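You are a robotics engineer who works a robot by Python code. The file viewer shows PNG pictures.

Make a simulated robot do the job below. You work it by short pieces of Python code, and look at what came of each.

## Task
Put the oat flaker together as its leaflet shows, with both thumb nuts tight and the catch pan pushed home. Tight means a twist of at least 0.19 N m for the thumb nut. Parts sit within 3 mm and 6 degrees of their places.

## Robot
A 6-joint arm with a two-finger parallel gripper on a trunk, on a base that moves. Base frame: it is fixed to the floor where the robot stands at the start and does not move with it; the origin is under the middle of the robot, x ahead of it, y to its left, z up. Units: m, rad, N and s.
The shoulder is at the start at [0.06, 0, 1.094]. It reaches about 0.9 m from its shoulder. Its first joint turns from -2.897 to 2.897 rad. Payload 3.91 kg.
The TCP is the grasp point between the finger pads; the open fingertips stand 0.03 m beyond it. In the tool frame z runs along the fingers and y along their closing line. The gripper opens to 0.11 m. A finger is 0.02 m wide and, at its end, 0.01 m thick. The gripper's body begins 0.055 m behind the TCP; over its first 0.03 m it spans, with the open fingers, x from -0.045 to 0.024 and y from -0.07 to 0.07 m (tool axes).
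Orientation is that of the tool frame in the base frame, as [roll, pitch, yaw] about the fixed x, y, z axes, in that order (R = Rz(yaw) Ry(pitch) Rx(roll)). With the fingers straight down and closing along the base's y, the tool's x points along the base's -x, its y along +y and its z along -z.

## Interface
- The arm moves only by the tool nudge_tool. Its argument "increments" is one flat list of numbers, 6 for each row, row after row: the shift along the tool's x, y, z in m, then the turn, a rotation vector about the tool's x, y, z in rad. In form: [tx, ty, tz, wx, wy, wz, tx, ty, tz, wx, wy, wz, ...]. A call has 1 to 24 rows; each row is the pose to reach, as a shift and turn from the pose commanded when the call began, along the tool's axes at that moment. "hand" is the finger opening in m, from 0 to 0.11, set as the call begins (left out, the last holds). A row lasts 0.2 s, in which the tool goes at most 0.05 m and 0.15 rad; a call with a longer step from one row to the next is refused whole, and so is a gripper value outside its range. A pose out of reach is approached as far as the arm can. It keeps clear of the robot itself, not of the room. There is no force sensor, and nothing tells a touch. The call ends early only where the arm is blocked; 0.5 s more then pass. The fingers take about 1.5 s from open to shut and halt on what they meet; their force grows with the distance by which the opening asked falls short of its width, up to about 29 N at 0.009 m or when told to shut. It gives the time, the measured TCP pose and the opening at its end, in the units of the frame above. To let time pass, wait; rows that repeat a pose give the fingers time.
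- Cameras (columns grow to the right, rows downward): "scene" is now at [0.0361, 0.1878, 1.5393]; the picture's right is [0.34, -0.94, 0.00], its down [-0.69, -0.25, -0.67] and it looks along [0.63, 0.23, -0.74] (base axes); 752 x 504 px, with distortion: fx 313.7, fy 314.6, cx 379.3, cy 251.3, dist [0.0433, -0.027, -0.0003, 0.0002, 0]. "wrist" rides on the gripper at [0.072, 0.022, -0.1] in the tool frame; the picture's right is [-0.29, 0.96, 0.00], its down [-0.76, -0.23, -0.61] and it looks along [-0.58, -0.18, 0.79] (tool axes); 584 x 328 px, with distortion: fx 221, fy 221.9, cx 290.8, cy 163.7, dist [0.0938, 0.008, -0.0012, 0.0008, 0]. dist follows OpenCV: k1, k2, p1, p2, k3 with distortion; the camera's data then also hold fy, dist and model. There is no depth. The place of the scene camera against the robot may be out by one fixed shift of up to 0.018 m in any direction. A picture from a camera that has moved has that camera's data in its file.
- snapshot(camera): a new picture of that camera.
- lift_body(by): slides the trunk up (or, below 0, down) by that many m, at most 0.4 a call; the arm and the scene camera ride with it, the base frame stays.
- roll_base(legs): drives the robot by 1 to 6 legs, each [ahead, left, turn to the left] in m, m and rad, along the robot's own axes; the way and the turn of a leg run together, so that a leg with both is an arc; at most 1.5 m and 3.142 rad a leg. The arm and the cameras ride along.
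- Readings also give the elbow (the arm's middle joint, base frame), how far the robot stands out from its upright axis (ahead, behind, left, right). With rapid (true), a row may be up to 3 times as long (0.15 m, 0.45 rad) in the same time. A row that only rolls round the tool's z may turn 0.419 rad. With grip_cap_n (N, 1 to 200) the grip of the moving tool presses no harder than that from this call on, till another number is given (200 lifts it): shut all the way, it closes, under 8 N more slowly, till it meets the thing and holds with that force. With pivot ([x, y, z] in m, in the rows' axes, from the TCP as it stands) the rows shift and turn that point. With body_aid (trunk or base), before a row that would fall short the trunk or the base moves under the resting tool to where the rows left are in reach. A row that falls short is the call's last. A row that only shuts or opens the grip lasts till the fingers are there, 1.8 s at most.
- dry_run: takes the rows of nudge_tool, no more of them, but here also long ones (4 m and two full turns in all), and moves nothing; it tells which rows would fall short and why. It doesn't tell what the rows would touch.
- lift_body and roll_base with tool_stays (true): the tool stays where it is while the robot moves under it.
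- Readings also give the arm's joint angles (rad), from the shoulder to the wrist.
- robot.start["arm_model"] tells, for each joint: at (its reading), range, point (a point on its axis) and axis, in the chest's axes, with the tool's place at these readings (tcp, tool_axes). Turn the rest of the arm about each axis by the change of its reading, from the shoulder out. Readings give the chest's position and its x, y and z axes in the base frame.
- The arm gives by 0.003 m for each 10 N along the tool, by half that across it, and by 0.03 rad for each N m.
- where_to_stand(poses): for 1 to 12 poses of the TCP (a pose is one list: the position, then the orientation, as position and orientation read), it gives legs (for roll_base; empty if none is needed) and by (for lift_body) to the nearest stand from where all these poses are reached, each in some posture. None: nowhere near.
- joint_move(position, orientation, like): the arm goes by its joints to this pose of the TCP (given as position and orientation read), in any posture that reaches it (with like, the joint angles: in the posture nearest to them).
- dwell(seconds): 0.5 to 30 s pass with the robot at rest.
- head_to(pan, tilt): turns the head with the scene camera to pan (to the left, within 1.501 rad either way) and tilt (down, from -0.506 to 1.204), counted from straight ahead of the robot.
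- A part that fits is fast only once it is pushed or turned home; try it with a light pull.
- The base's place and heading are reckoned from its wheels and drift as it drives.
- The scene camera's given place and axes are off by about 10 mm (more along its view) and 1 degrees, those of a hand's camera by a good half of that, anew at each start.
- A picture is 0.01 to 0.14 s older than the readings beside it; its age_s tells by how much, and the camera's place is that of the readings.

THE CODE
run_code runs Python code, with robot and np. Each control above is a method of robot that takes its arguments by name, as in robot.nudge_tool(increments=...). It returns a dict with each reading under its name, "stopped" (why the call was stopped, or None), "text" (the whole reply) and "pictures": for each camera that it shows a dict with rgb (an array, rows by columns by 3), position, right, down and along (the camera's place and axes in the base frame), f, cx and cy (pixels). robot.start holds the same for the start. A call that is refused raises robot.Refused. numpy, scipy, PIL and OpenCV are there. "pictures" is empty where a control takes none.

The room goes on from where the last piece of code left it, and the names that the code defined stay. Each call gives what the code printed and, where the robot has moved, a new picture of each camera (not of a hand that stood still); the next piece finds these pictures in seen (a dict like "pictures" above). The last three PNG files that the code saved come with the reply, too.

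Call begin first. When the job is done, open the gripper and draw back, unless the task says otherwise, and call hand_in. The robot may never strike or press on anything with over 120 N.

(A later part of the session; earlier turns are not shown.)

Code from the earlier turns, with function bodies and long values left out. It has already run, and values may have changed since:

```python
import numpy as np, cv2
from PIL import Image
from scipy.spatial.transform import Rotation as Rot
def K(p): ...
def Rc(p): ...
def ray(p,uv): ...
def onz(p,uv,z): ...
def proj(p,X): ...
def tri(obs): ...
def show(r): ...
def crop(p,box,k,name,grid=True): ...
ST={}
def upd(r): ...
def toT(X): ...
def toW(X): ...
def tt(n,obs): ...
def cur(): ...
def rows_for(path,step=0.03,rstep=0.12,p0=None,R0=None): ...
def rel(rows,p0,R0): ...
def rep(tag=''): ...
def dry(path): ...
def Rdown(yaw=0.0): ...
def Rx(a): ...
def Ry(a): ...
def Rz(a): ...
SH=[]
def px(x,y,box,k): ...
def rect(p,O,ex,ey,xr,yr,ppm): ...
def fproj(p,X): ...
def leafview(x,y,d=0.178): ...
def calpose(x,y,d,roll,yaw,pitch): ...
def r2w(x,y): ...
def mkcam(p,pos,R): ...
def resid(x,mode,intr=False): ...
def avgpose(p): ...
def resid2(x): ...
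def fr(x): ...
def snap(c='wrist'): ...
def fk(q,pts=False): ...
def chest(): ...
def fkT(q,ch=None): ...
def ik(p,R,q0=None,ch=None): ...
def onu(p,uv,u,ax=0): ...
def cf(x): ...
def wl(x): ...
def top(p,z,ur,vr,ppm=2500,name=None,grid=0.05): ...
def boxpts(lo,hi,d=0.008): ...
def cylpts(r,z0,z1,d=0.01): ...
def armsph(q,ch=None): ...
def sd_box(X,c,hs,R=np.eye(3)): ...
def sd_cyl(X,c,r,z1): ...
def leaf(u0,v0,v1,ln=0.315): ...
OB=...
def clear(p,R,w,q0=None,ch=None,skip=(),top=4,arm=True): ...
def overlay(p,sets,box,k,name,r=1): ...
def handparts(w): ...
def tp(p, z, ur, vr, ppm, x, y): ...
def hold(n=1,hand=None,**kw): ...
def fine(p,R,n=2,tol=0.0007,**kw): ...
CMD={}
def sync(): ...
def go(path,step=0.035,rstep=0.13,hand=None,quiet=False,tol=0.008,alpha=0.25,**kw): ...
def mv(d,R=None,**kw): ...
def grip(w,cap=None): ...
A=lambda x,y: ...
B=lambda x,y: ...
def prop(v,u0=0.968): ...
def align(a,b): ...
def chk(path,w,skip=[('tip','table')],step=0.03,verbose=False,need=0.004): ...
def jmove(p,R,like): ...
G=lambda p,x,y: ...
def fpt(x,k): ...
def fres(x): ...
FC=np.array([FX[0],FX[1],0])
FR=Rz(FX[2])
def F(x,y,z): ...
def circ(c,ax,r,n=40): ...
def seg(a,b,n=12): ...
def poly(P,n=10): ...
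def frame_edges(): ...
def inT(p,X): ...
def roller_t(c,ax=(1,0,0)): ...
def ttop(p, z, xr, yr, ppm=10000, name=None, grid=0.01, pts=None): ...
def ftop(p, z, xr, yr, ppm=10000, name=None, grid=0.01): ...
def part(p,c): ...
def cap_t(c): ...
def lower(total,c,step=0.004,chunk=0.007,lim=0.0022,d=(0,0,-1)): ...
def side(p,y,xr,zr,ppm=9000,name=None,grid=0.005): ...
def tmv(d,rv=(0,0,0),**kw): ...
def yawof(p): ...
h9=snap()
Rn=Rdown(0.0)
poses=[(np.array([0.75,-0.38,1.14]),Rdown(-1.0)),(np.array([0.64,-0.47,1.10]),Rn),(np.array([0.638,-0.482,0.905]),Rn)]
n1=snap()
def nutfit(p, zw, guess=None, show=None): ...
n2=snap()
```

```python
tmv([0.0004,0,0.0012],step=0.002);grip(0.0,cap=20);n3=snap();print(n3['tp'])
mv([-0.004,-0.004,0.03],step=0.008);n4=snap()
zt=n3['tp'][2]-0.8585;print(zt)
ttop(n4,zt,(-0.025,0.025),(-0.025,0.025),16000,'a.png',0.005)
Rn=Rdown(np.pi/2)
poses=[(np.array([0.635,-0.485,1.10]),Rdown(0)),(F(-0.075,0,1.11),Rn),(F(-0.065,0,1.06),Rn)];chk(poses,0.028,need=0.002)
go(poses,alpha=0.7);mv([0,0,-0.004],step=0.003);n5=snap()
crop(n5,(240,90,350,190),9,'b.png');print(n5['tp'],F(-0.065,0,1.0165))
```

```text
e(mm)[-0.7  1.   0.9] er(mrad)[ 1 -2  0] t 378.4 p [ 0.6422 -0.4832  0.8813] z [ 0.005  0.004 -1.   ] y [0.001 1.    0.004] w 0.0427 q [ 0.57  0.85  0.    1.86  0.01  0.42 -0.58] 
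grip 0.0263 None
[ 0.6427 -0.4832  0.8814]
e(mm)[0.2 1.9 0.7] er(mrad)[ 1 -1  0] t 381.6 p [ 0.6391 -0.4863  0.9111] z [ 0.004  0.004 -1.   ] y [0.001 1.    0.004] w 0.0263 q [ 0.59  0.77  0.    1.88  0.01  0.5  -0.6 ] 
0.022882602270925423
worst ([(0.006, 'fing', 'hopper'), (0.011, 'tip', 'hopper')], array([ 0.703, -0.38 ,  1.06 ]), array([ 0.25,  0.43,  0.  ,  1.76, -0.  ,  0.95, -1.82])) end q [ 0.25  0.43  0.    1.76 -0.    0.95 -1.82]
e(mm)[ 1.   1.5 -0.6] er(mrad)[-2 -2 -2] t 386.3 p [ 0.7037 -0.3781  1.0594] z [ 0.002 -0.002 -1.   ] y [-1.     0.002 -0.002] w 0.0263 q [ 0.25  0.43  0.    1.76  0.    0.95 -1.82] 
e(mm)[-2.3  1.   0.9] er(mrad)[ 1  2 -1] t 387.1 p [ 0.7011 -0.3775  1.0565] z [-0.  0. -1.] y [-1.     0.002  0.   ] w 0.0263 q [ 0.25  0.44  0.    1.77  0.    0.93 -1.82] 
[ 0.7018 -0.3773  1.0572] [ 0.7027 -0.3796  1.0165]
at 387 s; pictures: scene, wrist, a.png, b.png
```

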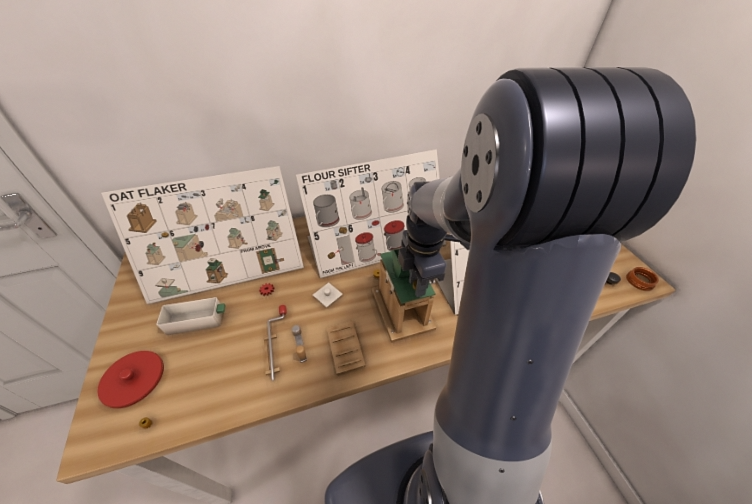

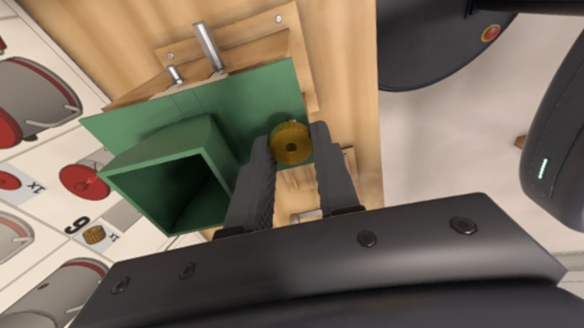

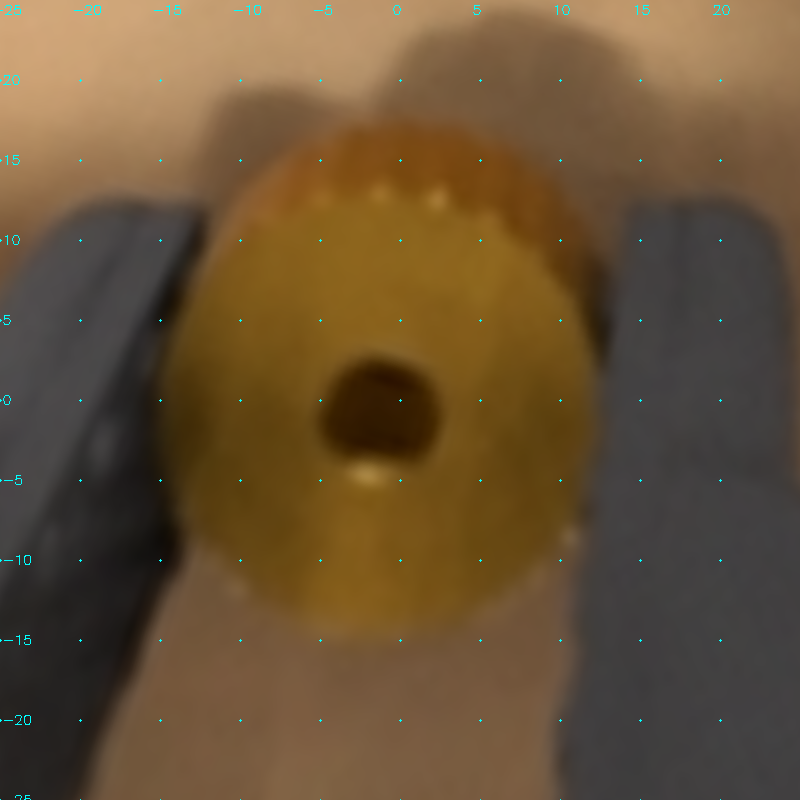

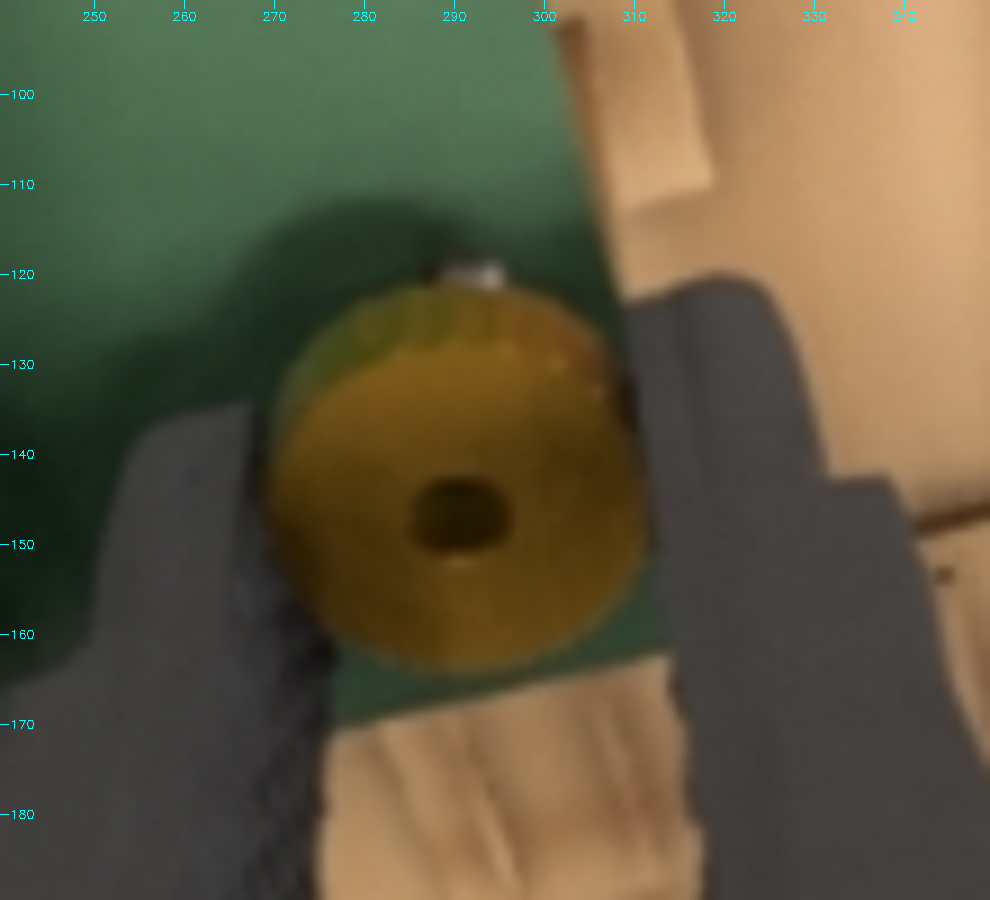

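```python
nc=np.array([-0.0010,-0.0012,0.0329])  # centre of the nut's underside in the tool
mv([0,0,0.022],step=0.008);mv([0,0,-0.003],step=0.003);n6=snap()
print(part(n5,nc),part(n6,nc))
Image.fromarray(np.hstack([ftop(k,1.003,(-0.09,-0.02),(-0.05,0.05),8000,None,0.005) for k in(n5,n6)])).save('a.png')
ftop(n6,1.0165,(-0.085,-0.045),(-0.02,0.02),16000,'b.png',0.005);
```

```text
e(mm)[-0.8  0.5 -0.6] er(mrad)[-1  0 -1] t 388.1 p [ 0.7027 -0.378   1.077 ] z [ 0.002 -0.002 -1.   ] y [-1.     0.002 -0.002] w 0.0263 q [ 0.25  0.4   0.    1.75  0.    1.   -1.82] 
e(mm)[-0.1  1.9 -0.5] er(mrad)[ 1  2 -1] t 388.5 p [ 0.7033 -0.3766  1.0741] z [-0.  0. -1.] y [-1.     0.002  0.   ] w 0.0263 q [ 0.25  0.4   0.    1.75  0.    0.99 -1.82] 
[-0.0648  0.0032  1.0243] [-0.0638  0.0037  1.0415]
at 389 s; pictures: scene, wrist, a.png, b.png
```

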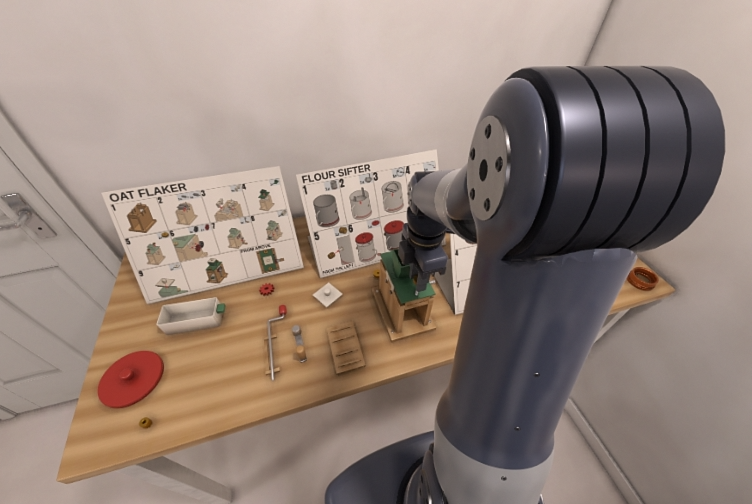

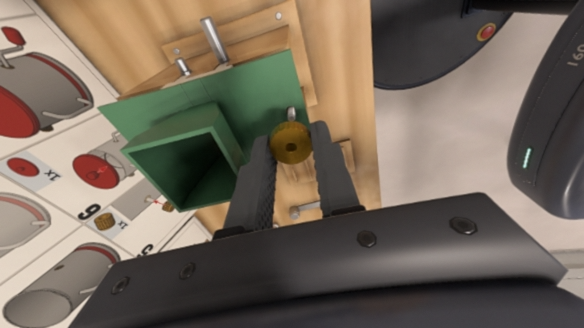

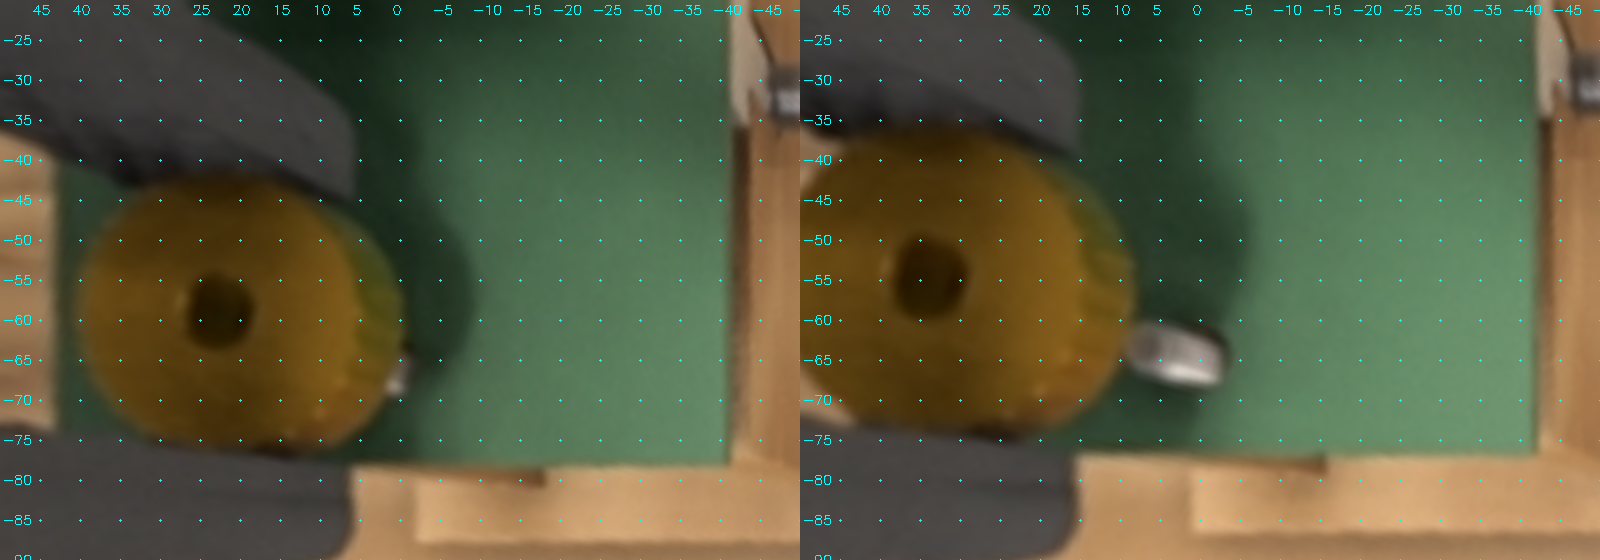

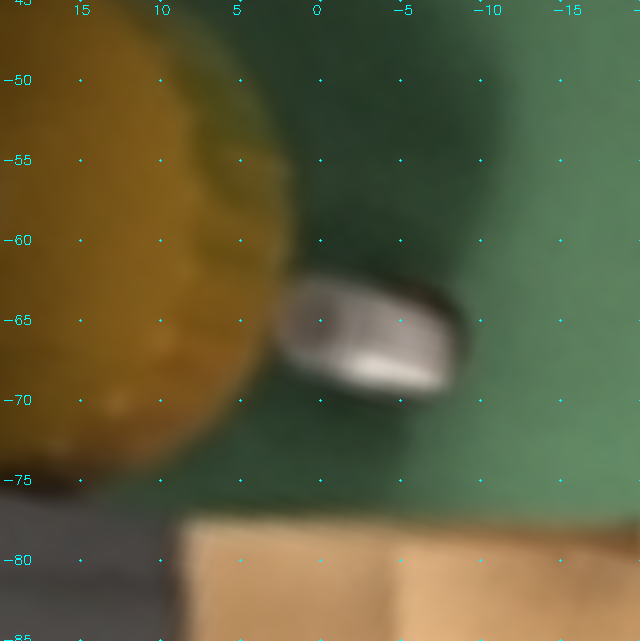

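```python
mv([-0.0011,-0.0033,-0.018],step=0.006);n7=snap();print(part(n7,nc))
ftop(n7,1.003,(-0.09,-0.02),(-0.05,0.05),10000,'a.png',0.005);
```

```text
e(mm)[-0.4  0.8 -0.2] er(mrad)[ 1  2 -1] t 389.7 p [ 0.7019 -0.381   1.0564] z [-0.  0. -1.] y [-1.     0.002  0.   ] w 0.0263 q [ 0.26  0.44  0.    1.77  0.    0.94 -1.83] 
[-0.0651 -0.0013  1.0237]
at 390 s; pictures: scene, wrist, a.png
```

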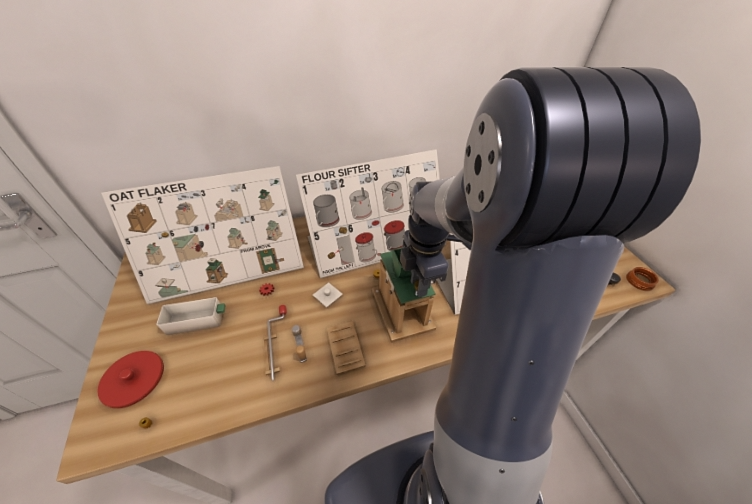

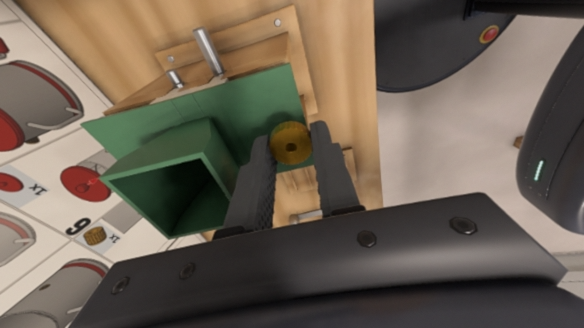

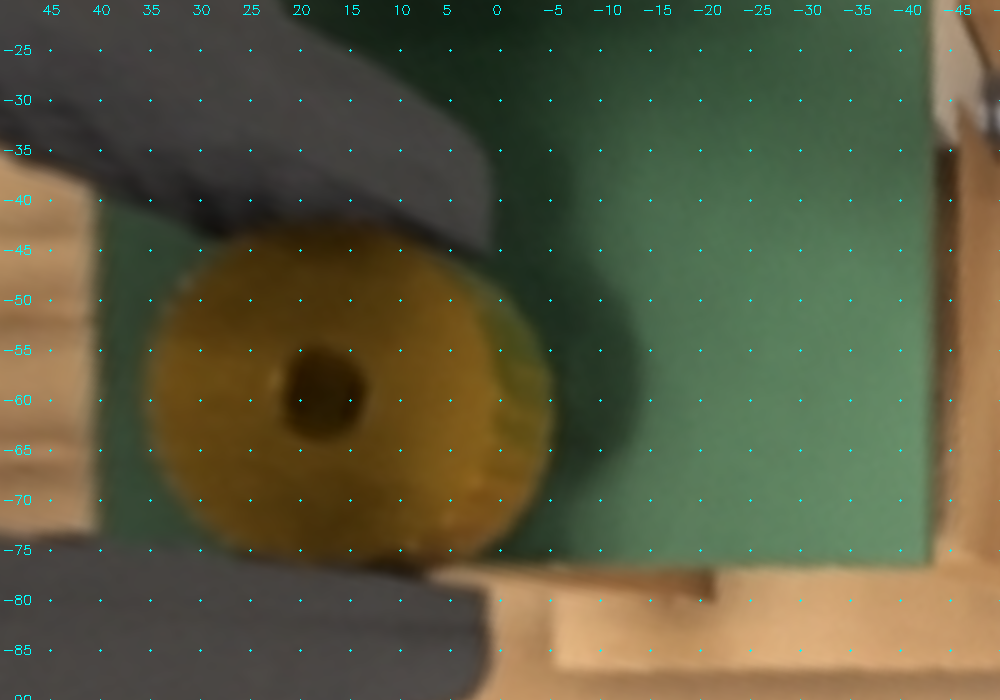

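```python
n8=lower(0.016,nc,step=0.001,chunk=0.002,lim=0.0018)
Image.fromarray(np.hstack([ttop(k,0.0229,(-0.025,0.025),(-0.025,0.025),14000,None,0.005) for k in(n7,n8)])).save('a.png')
```

```text
done 2.0 part [ -65.4   -0.7 1022.2] lag [-1.3  0.5  0.5] er [ 1.  2. -1.]
done 4.0 part [ -66.    -0.8 1019.9] lag [-1.8  0.5  0.2] er [ 1.  2. -1.]
done 6.0 part [ -65.9   -0.3 1018.3] lag [-1.7  1.   0.6] er [-1. -0. -1.]
done 8.0 part [ -65.3    0.2 1016.2] lag [-1.1  1.5  0.5] er [-1. -0. -1.]
done 10.0 part [ -65.4   -1.  1014.8] lag [-1.3  0.3  1.1] er [ 1. -0. -1.]
done 12.0 part [ -65.1   -0.4 1014.9] lag [-1.   0.8  3.3] er [ 1. -2. -1.]
held up
at 394 s; pictures: scene, wrist, a.png
```

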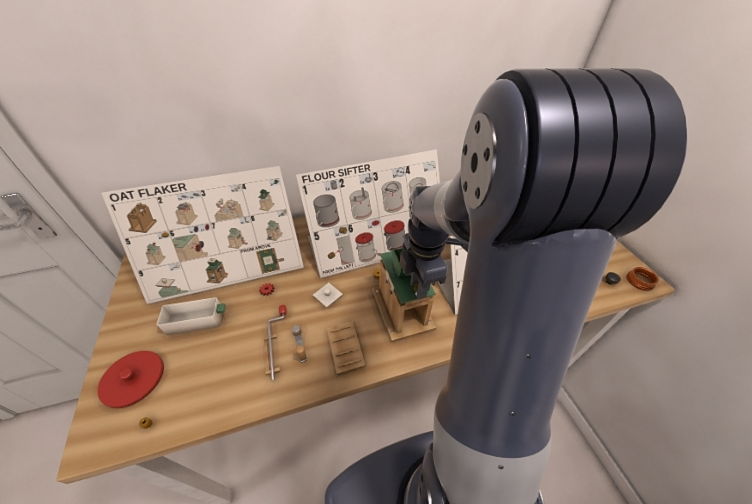

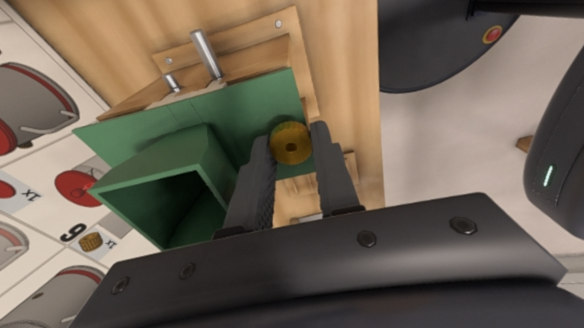

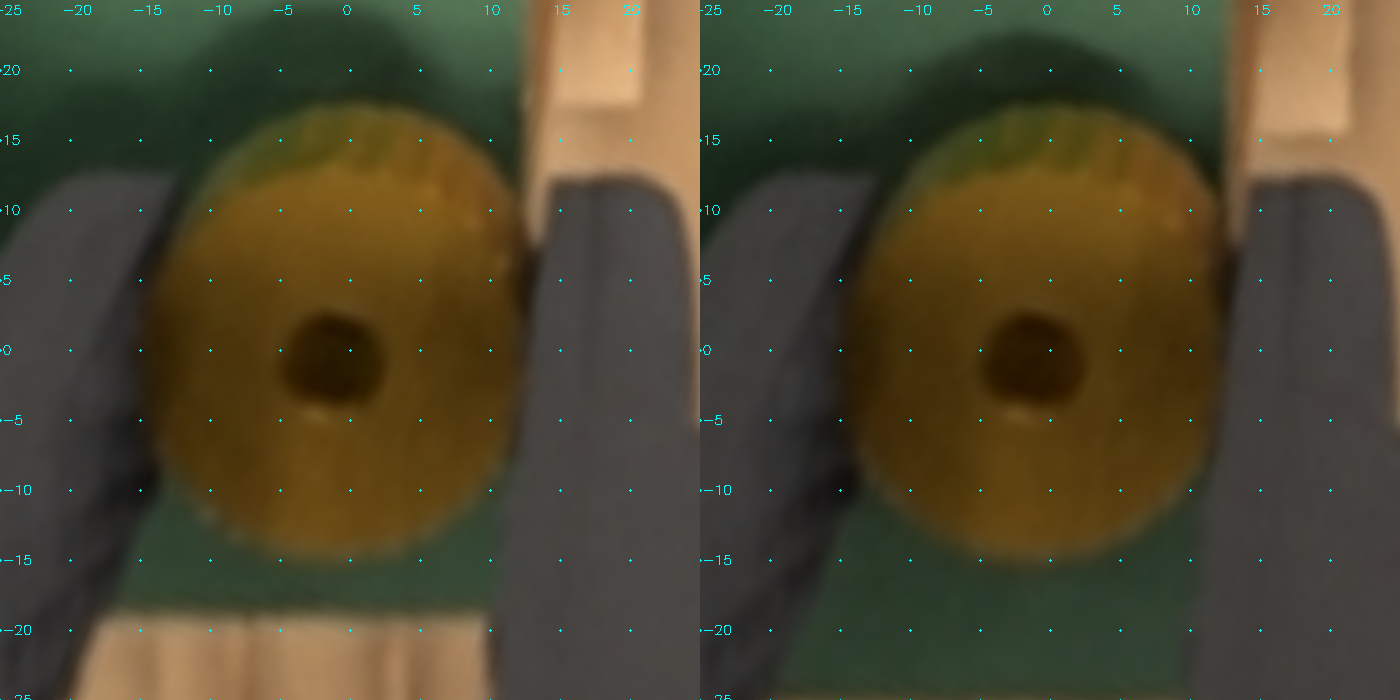

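```python
def turn(ang,c,dz=0.,rstep=0.14,**kw):
    # turn by ang about world z through tool point c (negative = clockwise from above)
    n=int(np.ceil(abs(ang)/rstep));p0,R0=CMD['p'].copy(),CMD['R'].copy();piv=p0+R0@c
    path=[]
    for i in range(1,n+1):
        R=Rz(ang*i/n)@R0;path.append((piv+[0,0,dz*i/n]-R@c,R))
    kw.setdefault('alpha',0)
    return go(path,step=0.05,rstep=0.149,quiet=True,**kw)
def nrep(c):
    k=snap();lag=k['tp']-CMD['p'];er=Rot.from_matrix(k['tR']@CMD['R'].T).as_rotvec()
    print('yaw %.2f q7 %.2f'%(yawof(k),ST['q'][6]),'part',(part(k,c)*1000).round(1),'lag',(lag*1000).round(1),'er',(er*1000).round(1),'w',ST['w']);k['lag']=lag;k['er']=er;return k
mv([0,0,0.0012],step=0.002,quiet=True);ks=[nrep(nc)]
for i in range(5):
    turn(-0.85,nc,dz=-0.0002);ks.append(nrep(nc))
Image.fromarray(np.vstack([np.hstack([ttop(k,0.0229,(-0.025,0.025),(-0.025,0.025),9000,None,0.005) for k in ks[j:j+3]]) for j in(0,3)])).save('a.png')
```

```text
yaw 1.57 q7 -1.83 part [ -65.    -0.5 1015. ] lag [-1.   0.9  2.1] er [-0.4 -2.7  0.3] w 0.0263
yaw 0.72 q7 -0.97 part [ -64.7   -0.4 1014.9] lag [-0.5  0.9  2.2] er [-0.9  4.   5.3] w 0.0263
yaw -0.13 q7 -0.12 part [ -65.8   -0.8 1015. ] lag [-1.7  0.6  2.5] er [-2.3  0.6  5.2] w 0.0263
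yaw -0.98 q7 0.73 part [ -64.8   -0.1 1015. ] lag [-0.6  1.2  2.7] er [1.6 0.4 3.3] w 0.0263
yaw -1.83 q7 1.57 part [ -65.9    0.1 1015.4] lag [-1.7  1.4  3.4] er [0.5 2.3 1.1] w 0.0263
yaw -2.67 q7 2.42 part [ -65.4   -1.1 1015.3] lag [-1.4  0.3  3.4] er [-3.6 -4.3  6.7] w 0.0263
at 403 s; pictures: scene, wrist, a.png
```

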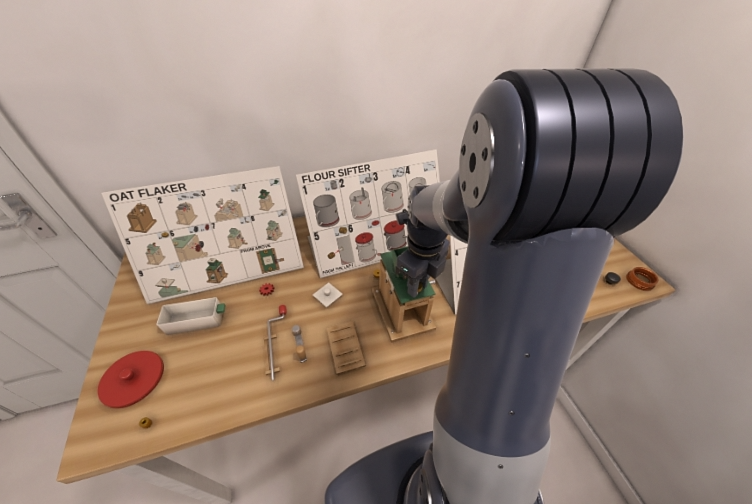

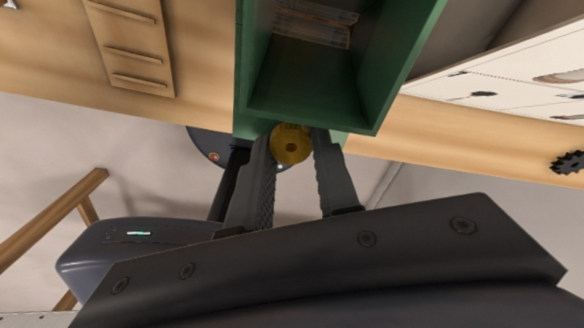

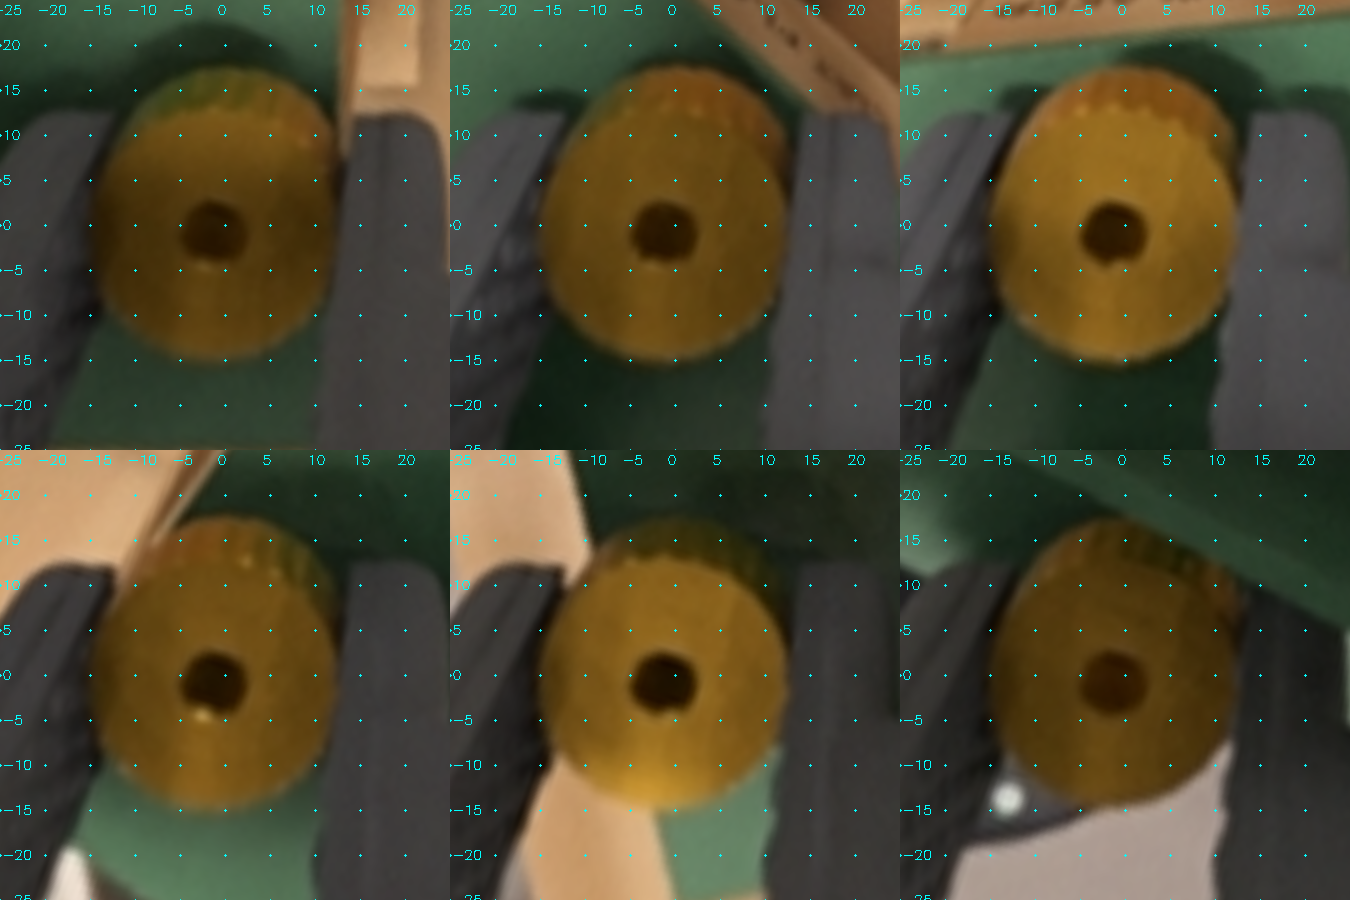

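```python
import inspect
print(ST['p'],ST['w'],ST['q']); print(CMD)
pw=snap('wrist'); ps=snap('scene')
from PIL import Image
Image.fromarray(pw['rgb']).resize((1168,656),Image.LANCZOS).save('w.png')
Image.fromarray(ps['rgb']).resize((1504,1008),Image.LANCZOS).save('s.png')
```

```text
[0.771  0.2117 1.0484] 0.0263 [ 0.253  0.456  0.     1.775 -0.002  0.906  2.421]
{'p': array([ 0.705 , -0.3816,  1.0448]), 'R': array([[ 0.8957,  0.4447,  0.0008],
       [ 0.4447, -0.8957,  0.0016],
       [ 0.0014, -0.0011, -1.    ]])}
at 403 s; pictures: w.png, s.png
```

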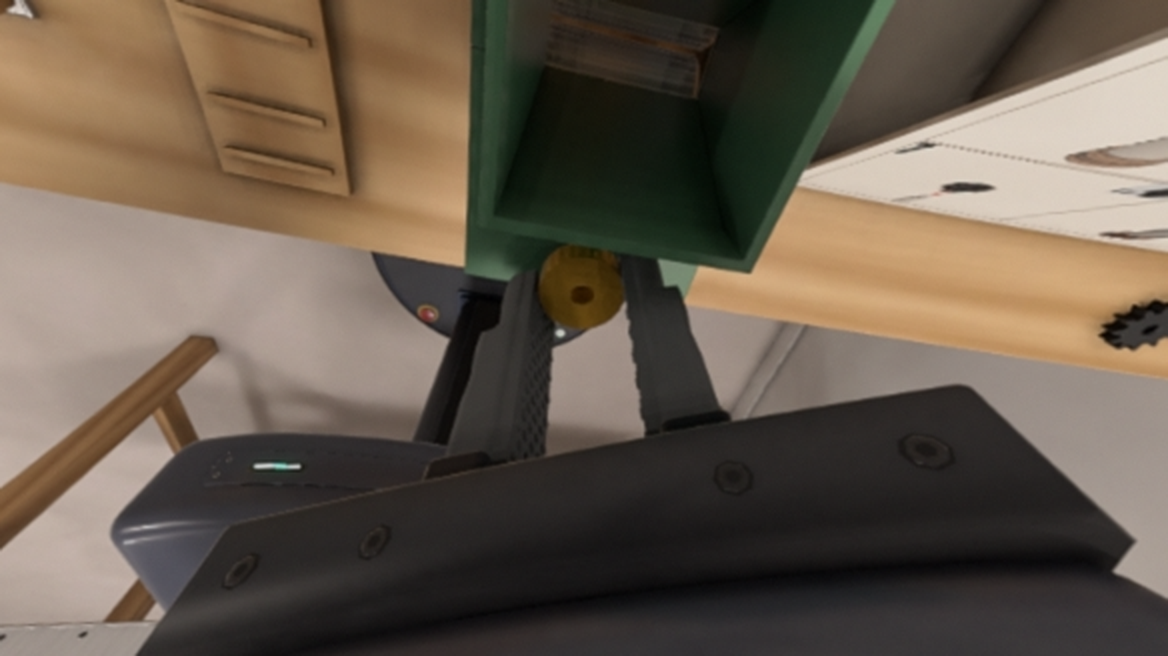

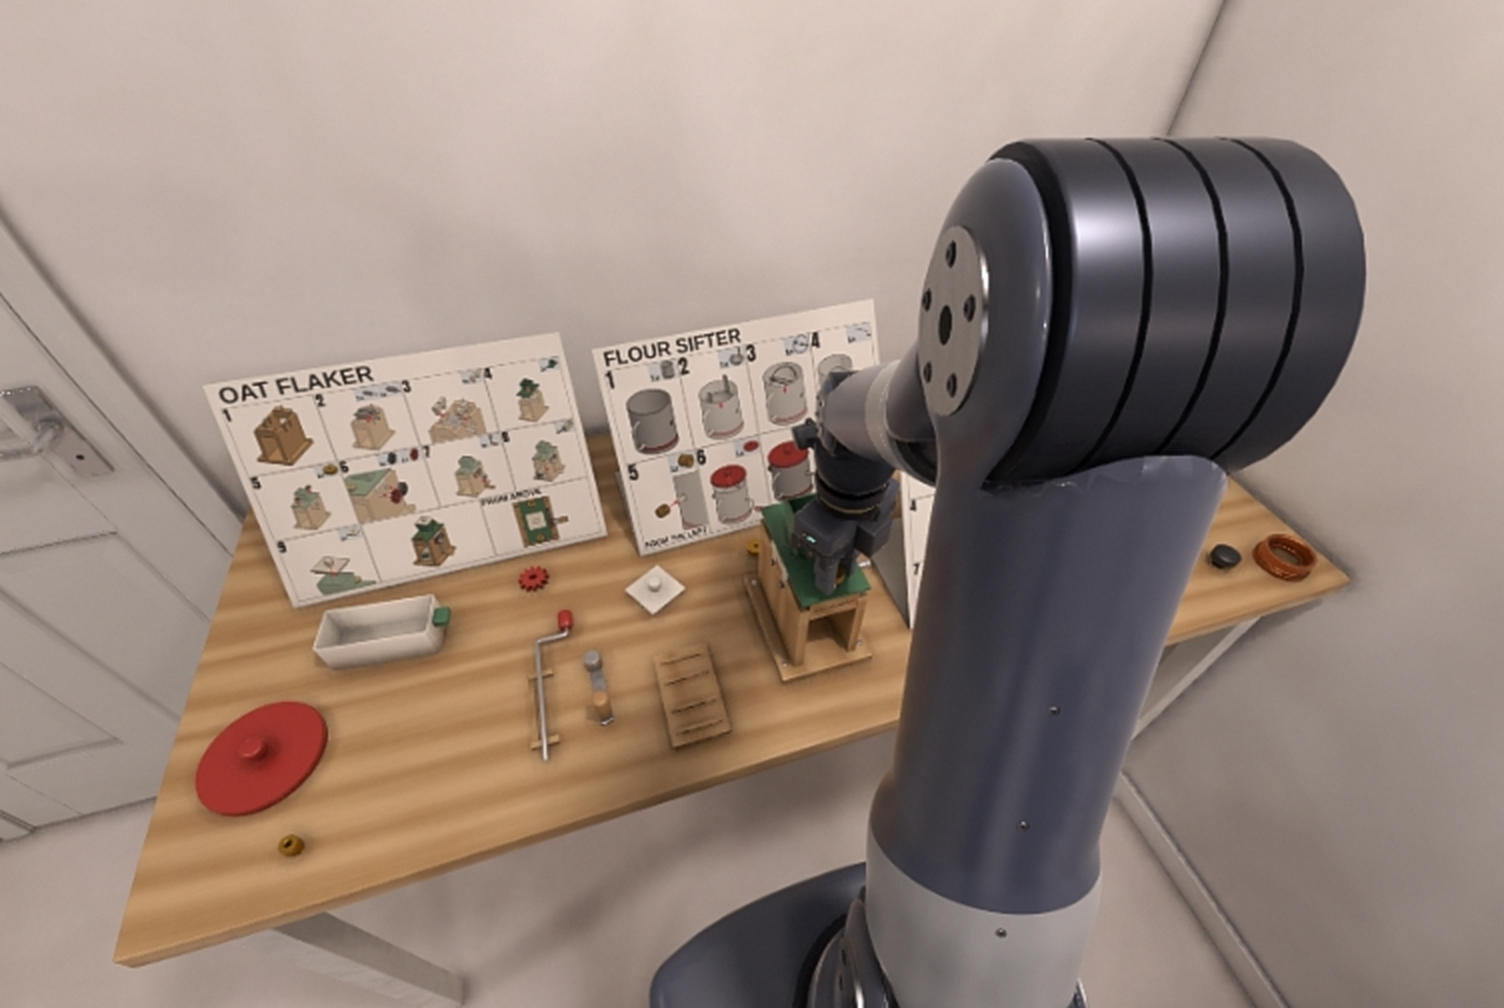

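```python
k=nrep(nc)
for i in range(4):
    mv([0,0,0.0018],quiet=True); k=nrep(nc)
    crop(k,(250,100,340,180),8,'a%d.png'%i)
```

```text
yaw -2.67 q7 2.42 part [ -65.4   -1.1 1015.3] lag [-1.4  0.3  3.4] er [-3.6 -4.3  6.7] w 0.0263
yaw -2.67 q7 2.42 part [ -65.6   -1.2 1015.3] lag [-1.5  0.2  1.6] er [-2.7 -1.3  8. ] w 0.0263
yaw -2.67 q7 2.42 part [ -65.5   -1.2 1015.3] lag [-1.4  0.3 -0.1] er [-3.  -0.4  8. ] w 0.0263
yaw -2.67 q7 2.42 part [ -65.4   -1.8 1016.1] lag [-1.3 -0.4 -1.2] er [-3.  -0.1  7.6] w 0.0263
yaw -2.67 q7 2.42 part [ -65.3   -1.3 1019.1] lag [-1.2  0.1  0. ] er [-3.3 -2.   5.8] w 0.0263
at 405 s; pictures: scene, wrist, a1.png, a2.png, a3.png
```

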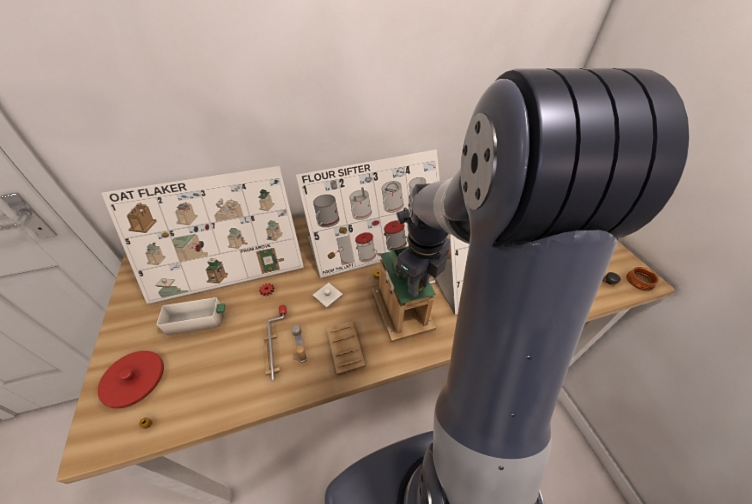

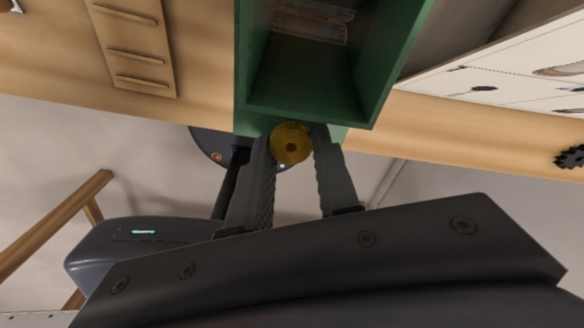

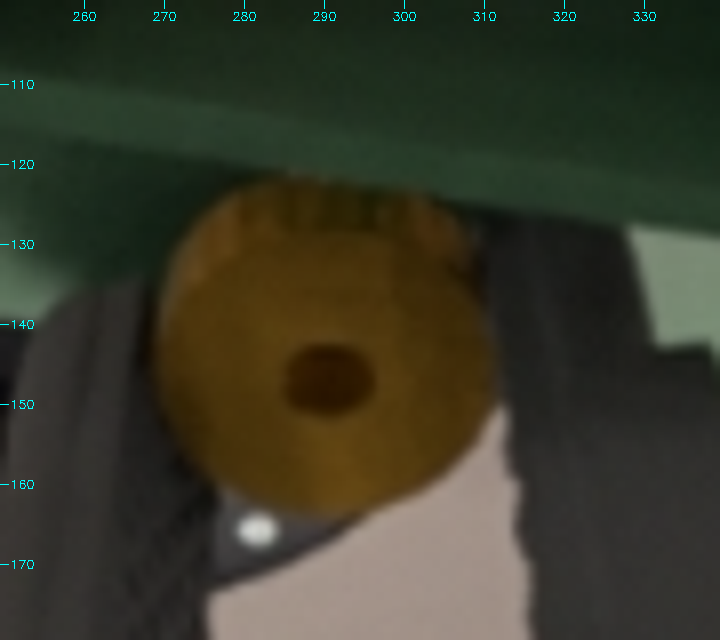

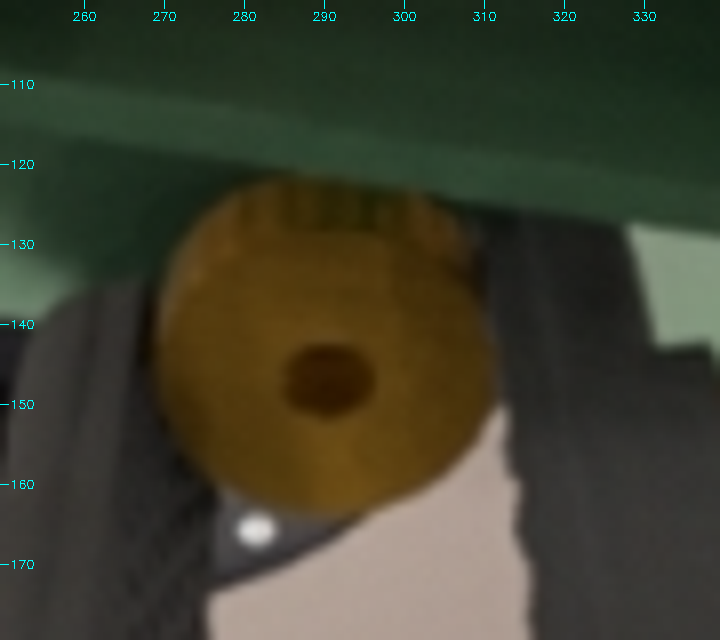

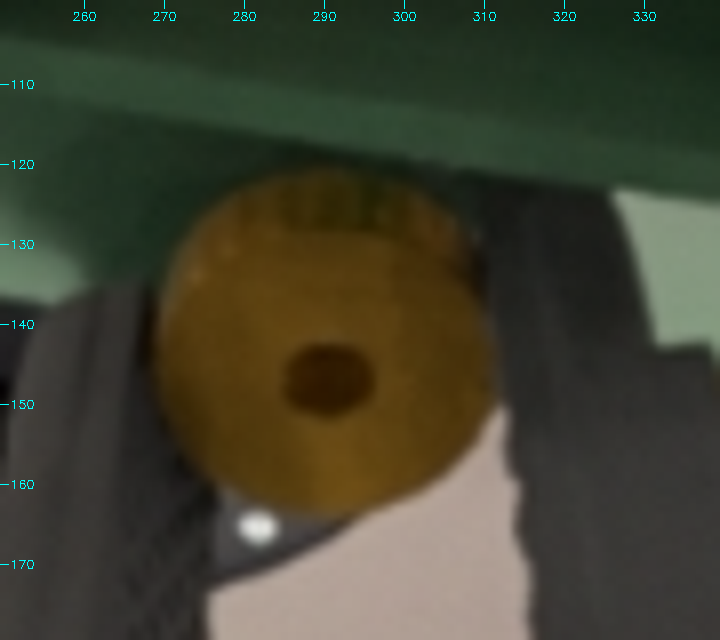

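```python
mv([0,0,0.014],quiet=True)
V=[]
for a in (1.10,1.57,1.57):
    turn(a,nc); k=nrep(nc); V.append(k)
ims=[crop(k,(250,100,340,180),8,None) for k in V]
Image.fromarray(np.hstack(ims)).save('a.png')
```

```text
yaw -1.58 q7 1.33 part [ -64.    -1.1 1032.1] lag [ 0.1  0.3 -1. ] er [-4.4 -1.1  5.5] w 0.0263
yaw -0.01 q7 -0.24 part [ -66.1   -1.1 1031.6] lag [-1.9  0.3 -1.4] er [-2.   3.6  0. ] w 0.0263
yaw 1.56 q7 -1.82 part [ -65.6   -0.2 1033.5] lag [-1.4  1.1  0.4] er [ 0.3 -0.5  2.4] w 0.0263
at 414 s; pictures: scene, wrist
```

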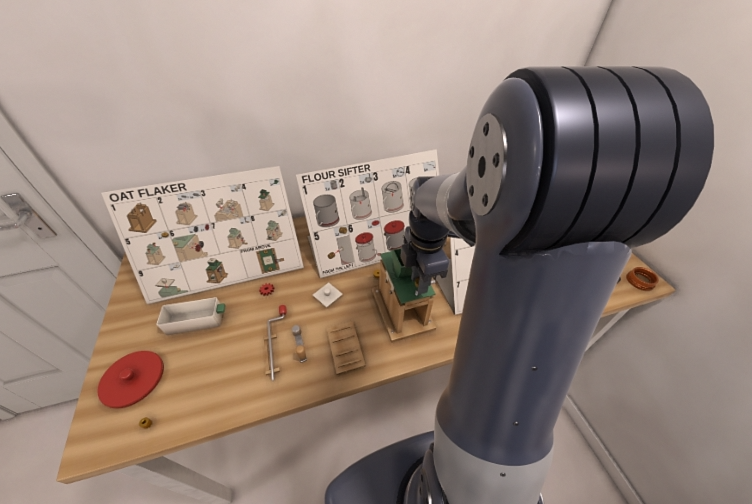

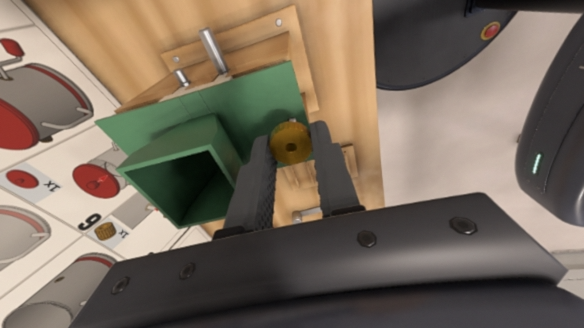

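```python
mv([0,0,0.015],quiet=True)
V=[nrep(nc)]
for a in (-1.57,-1.57):
    turn(a,nc); k=nrep(nc); V.append(k)
for i,k in enumerate(V): crop(k,(255,90,330,175),9,'v%d.png'%i)
```

```text
yaw 1.56 q7 -1.81 part [ -65.7   -0.1 1048.9] lag [-1.5  1.3  0.8] er [-0.5 -0.3  0.6] w 0.0263
yaw -0.01 q7 -0.24 part [ -64.7   -0.3 1047.9] lag [-0.4  1.1 -0.2] er [-1.5  5.8  5.4] w 0.0263
yaw -1.58 q7 1.32 part [ -66.4   -0.7 1047.4] lag [-2.2  0.6 -0.7] er [1.7 3.2 2.1] w 0.0263
at 420 s; pictures: scene, wrist, v0.png, v1.png, v2.png
```

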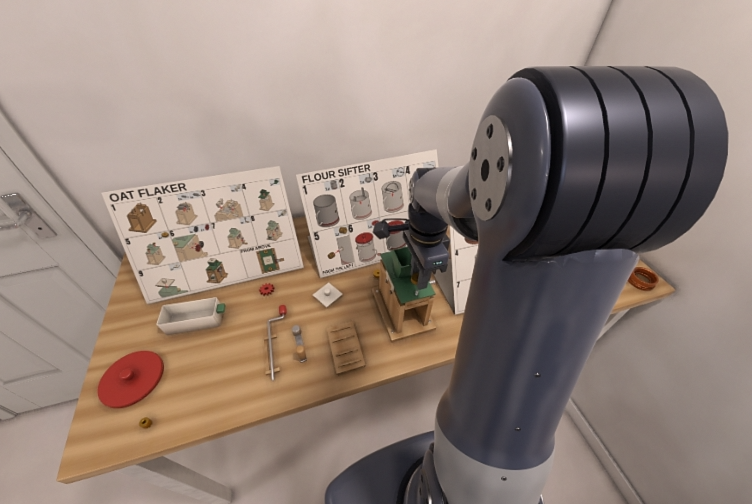

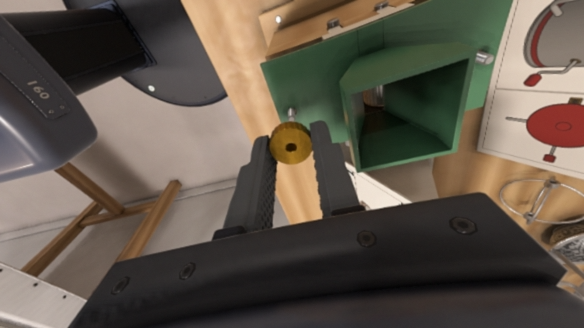

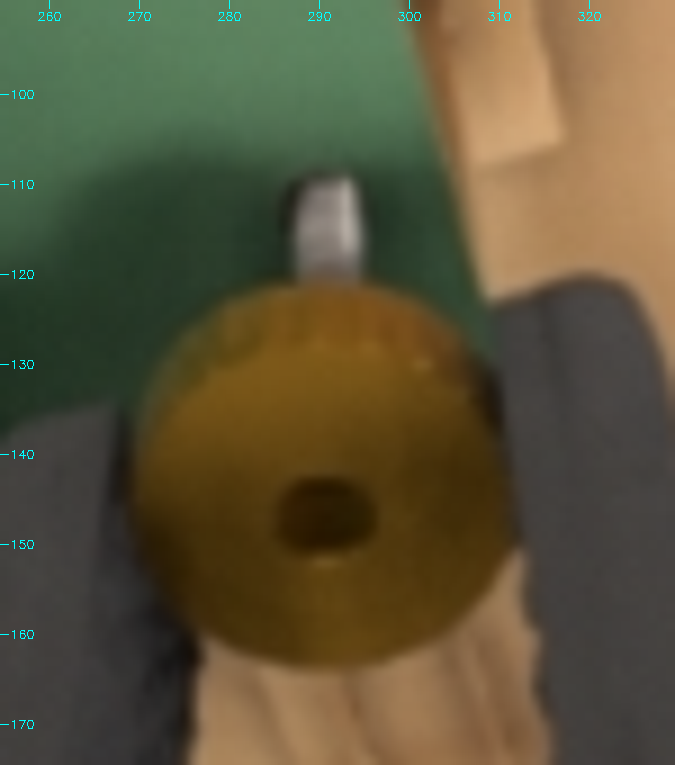

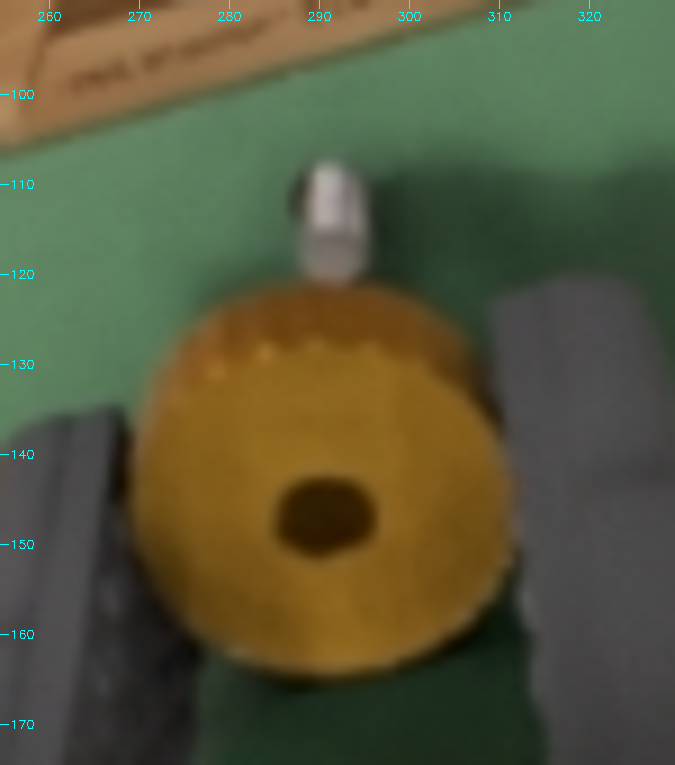

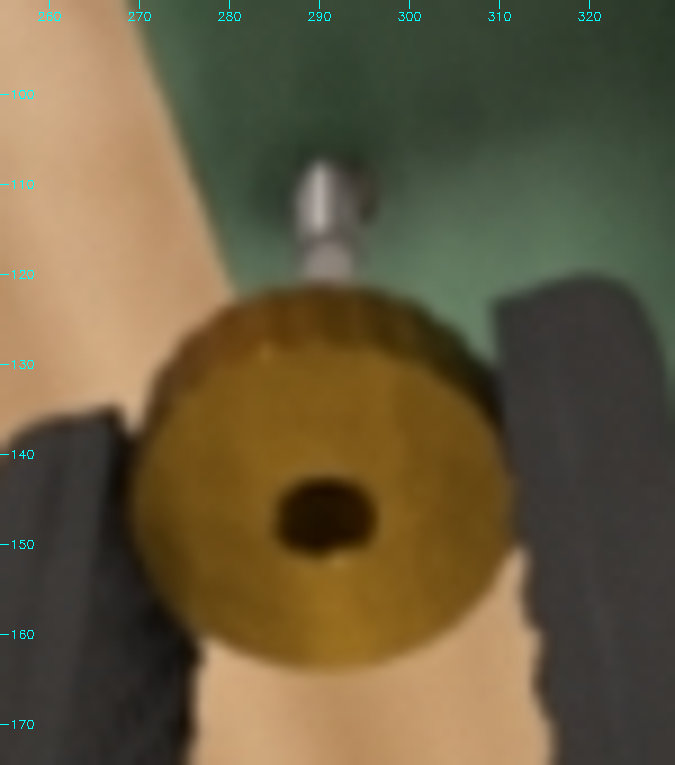

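```python
X,res=tri([(V[0],(291.2,121.3)),(V[1],(291.7,118.2)),(V[2],(291.1,118.9))]);print(FR.T@(X-FC)*1000,res)
for k in V:
    print(fproj(k,F(-0.065,0,1.0165)).round(1),fproj(k,F(-0.065,0,1.003)).round(1),fproj(k,inT(k,nc-[0,0,0.01])).round(1),fproj(k,inT(k,nc)).round(1))
for i,k in enumerate(V):
    overlay(k,[circ(F(-0.065,0,1.0165),0.003),circ(F(-0.065,0,1.003),0.003),circ(inT(k,nc-[0,0,0.01]),0.0035),circ(inT(k,nc-[0,0,0.01]),0.014),circ(inT(k,nc),0.014)],(262,100,320,170),11,'v%d.png'%i)
print([(i,s['cam'],np.round(s['tp'],3).tolist()) for i,s in enumerate(SH) if i<40])
```

```text
[ -65.9306    0.9488 1019.815 ] [array([ 0.2, -0.4]), array([0.2, 0.6]), array([-0.3, -0.2])]
[[289.9 118.3]] [[290.  111.1]] [[290.7 147.2]] [[290.7 139.2]]
[[291.1 118.3]] [[291.1 111.1]] [[290.7 147.2]] [[290.7 139.2]]
[[292.3 117.6]] [[292.2 110.4]] [[290.7 147.2]] [[290.7 139.2]]
Traceback (most recent call last):
  File "code108", line 5, in <module>
    overlay(k,[circ(F(-0.065,0,1.0165),0.003),circ(F(-0.065,0,1.003),0.003),circ(inT(k,nc-[0,0,0.01]),0.0035),circ(inT(k,nc-[0,0,0.01]),0.014),circ(inT(k,nc),0.014)],(262,100,320,170),11,'v%d.png'%i)
               ~~~~^^^^^^^^^^^^^^^^^^^^^^^^^^
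TypeError: circ() missing 1 required positional argument: 'r'
at 420 s; pictures: none, as the robot has not moved
```

```python
turn(1.57,nc); mv([0,0.0009,0],quiet=True); k=nrep(nc); crop(k,(270,95,312,160),12,'v0.png')
mv([0,0,-0.012],quiet=True); k=nrep(nc); crop(k,(270,95,312,160),12,'v1.png')
mv([0,0,-0.012],quiet=True); k=nrep(nc)
k=lower(0.014,nc,step=0.002,chunk=0.0035,lim=0.0015)
```

```text
yaw -0.01 q7 -0.23 part [ -65.7   -0.1 1047.8] lag [-1.5  0.5 -0.3] er [-3.5  1.4 -1.3] w 0.0263
yaw -0.01 q7 -0.23 part [ -65.4    1.  1035.7] lag [-1.3  1.5 -0.4] er [-2.6  0.4 -1.7] w 0.0263
yaw -0.00 q7 -0.24 part [ -66.4    0.4 1023.6] lag [-2.2  0.9 -0.5] er [-3.1  0.7  6.1] w 0.0263
done 3.5 part [ -65.5   -0.4 1020. ] lag [-1.4  0.1 -0.6] er [-3.  2.  6.]
done 7.0 part [ -65.4    0.8 1016.2] lag [-1.3  1.2 -0.9] er [-3. -0.  6.]
done 10.5 part [ -65.4   -0.4 1014.7] lag [-1.3  0.1  1.1] er [-3. -1.  6.]
done 14.0 part [ -65.6    0.8 1014.6] lag [-1.6  1.4  4.5] er [-6. -2.  6.]
held up
at 428 s; pictures: scene, wrist, v0.png, v1.png
```

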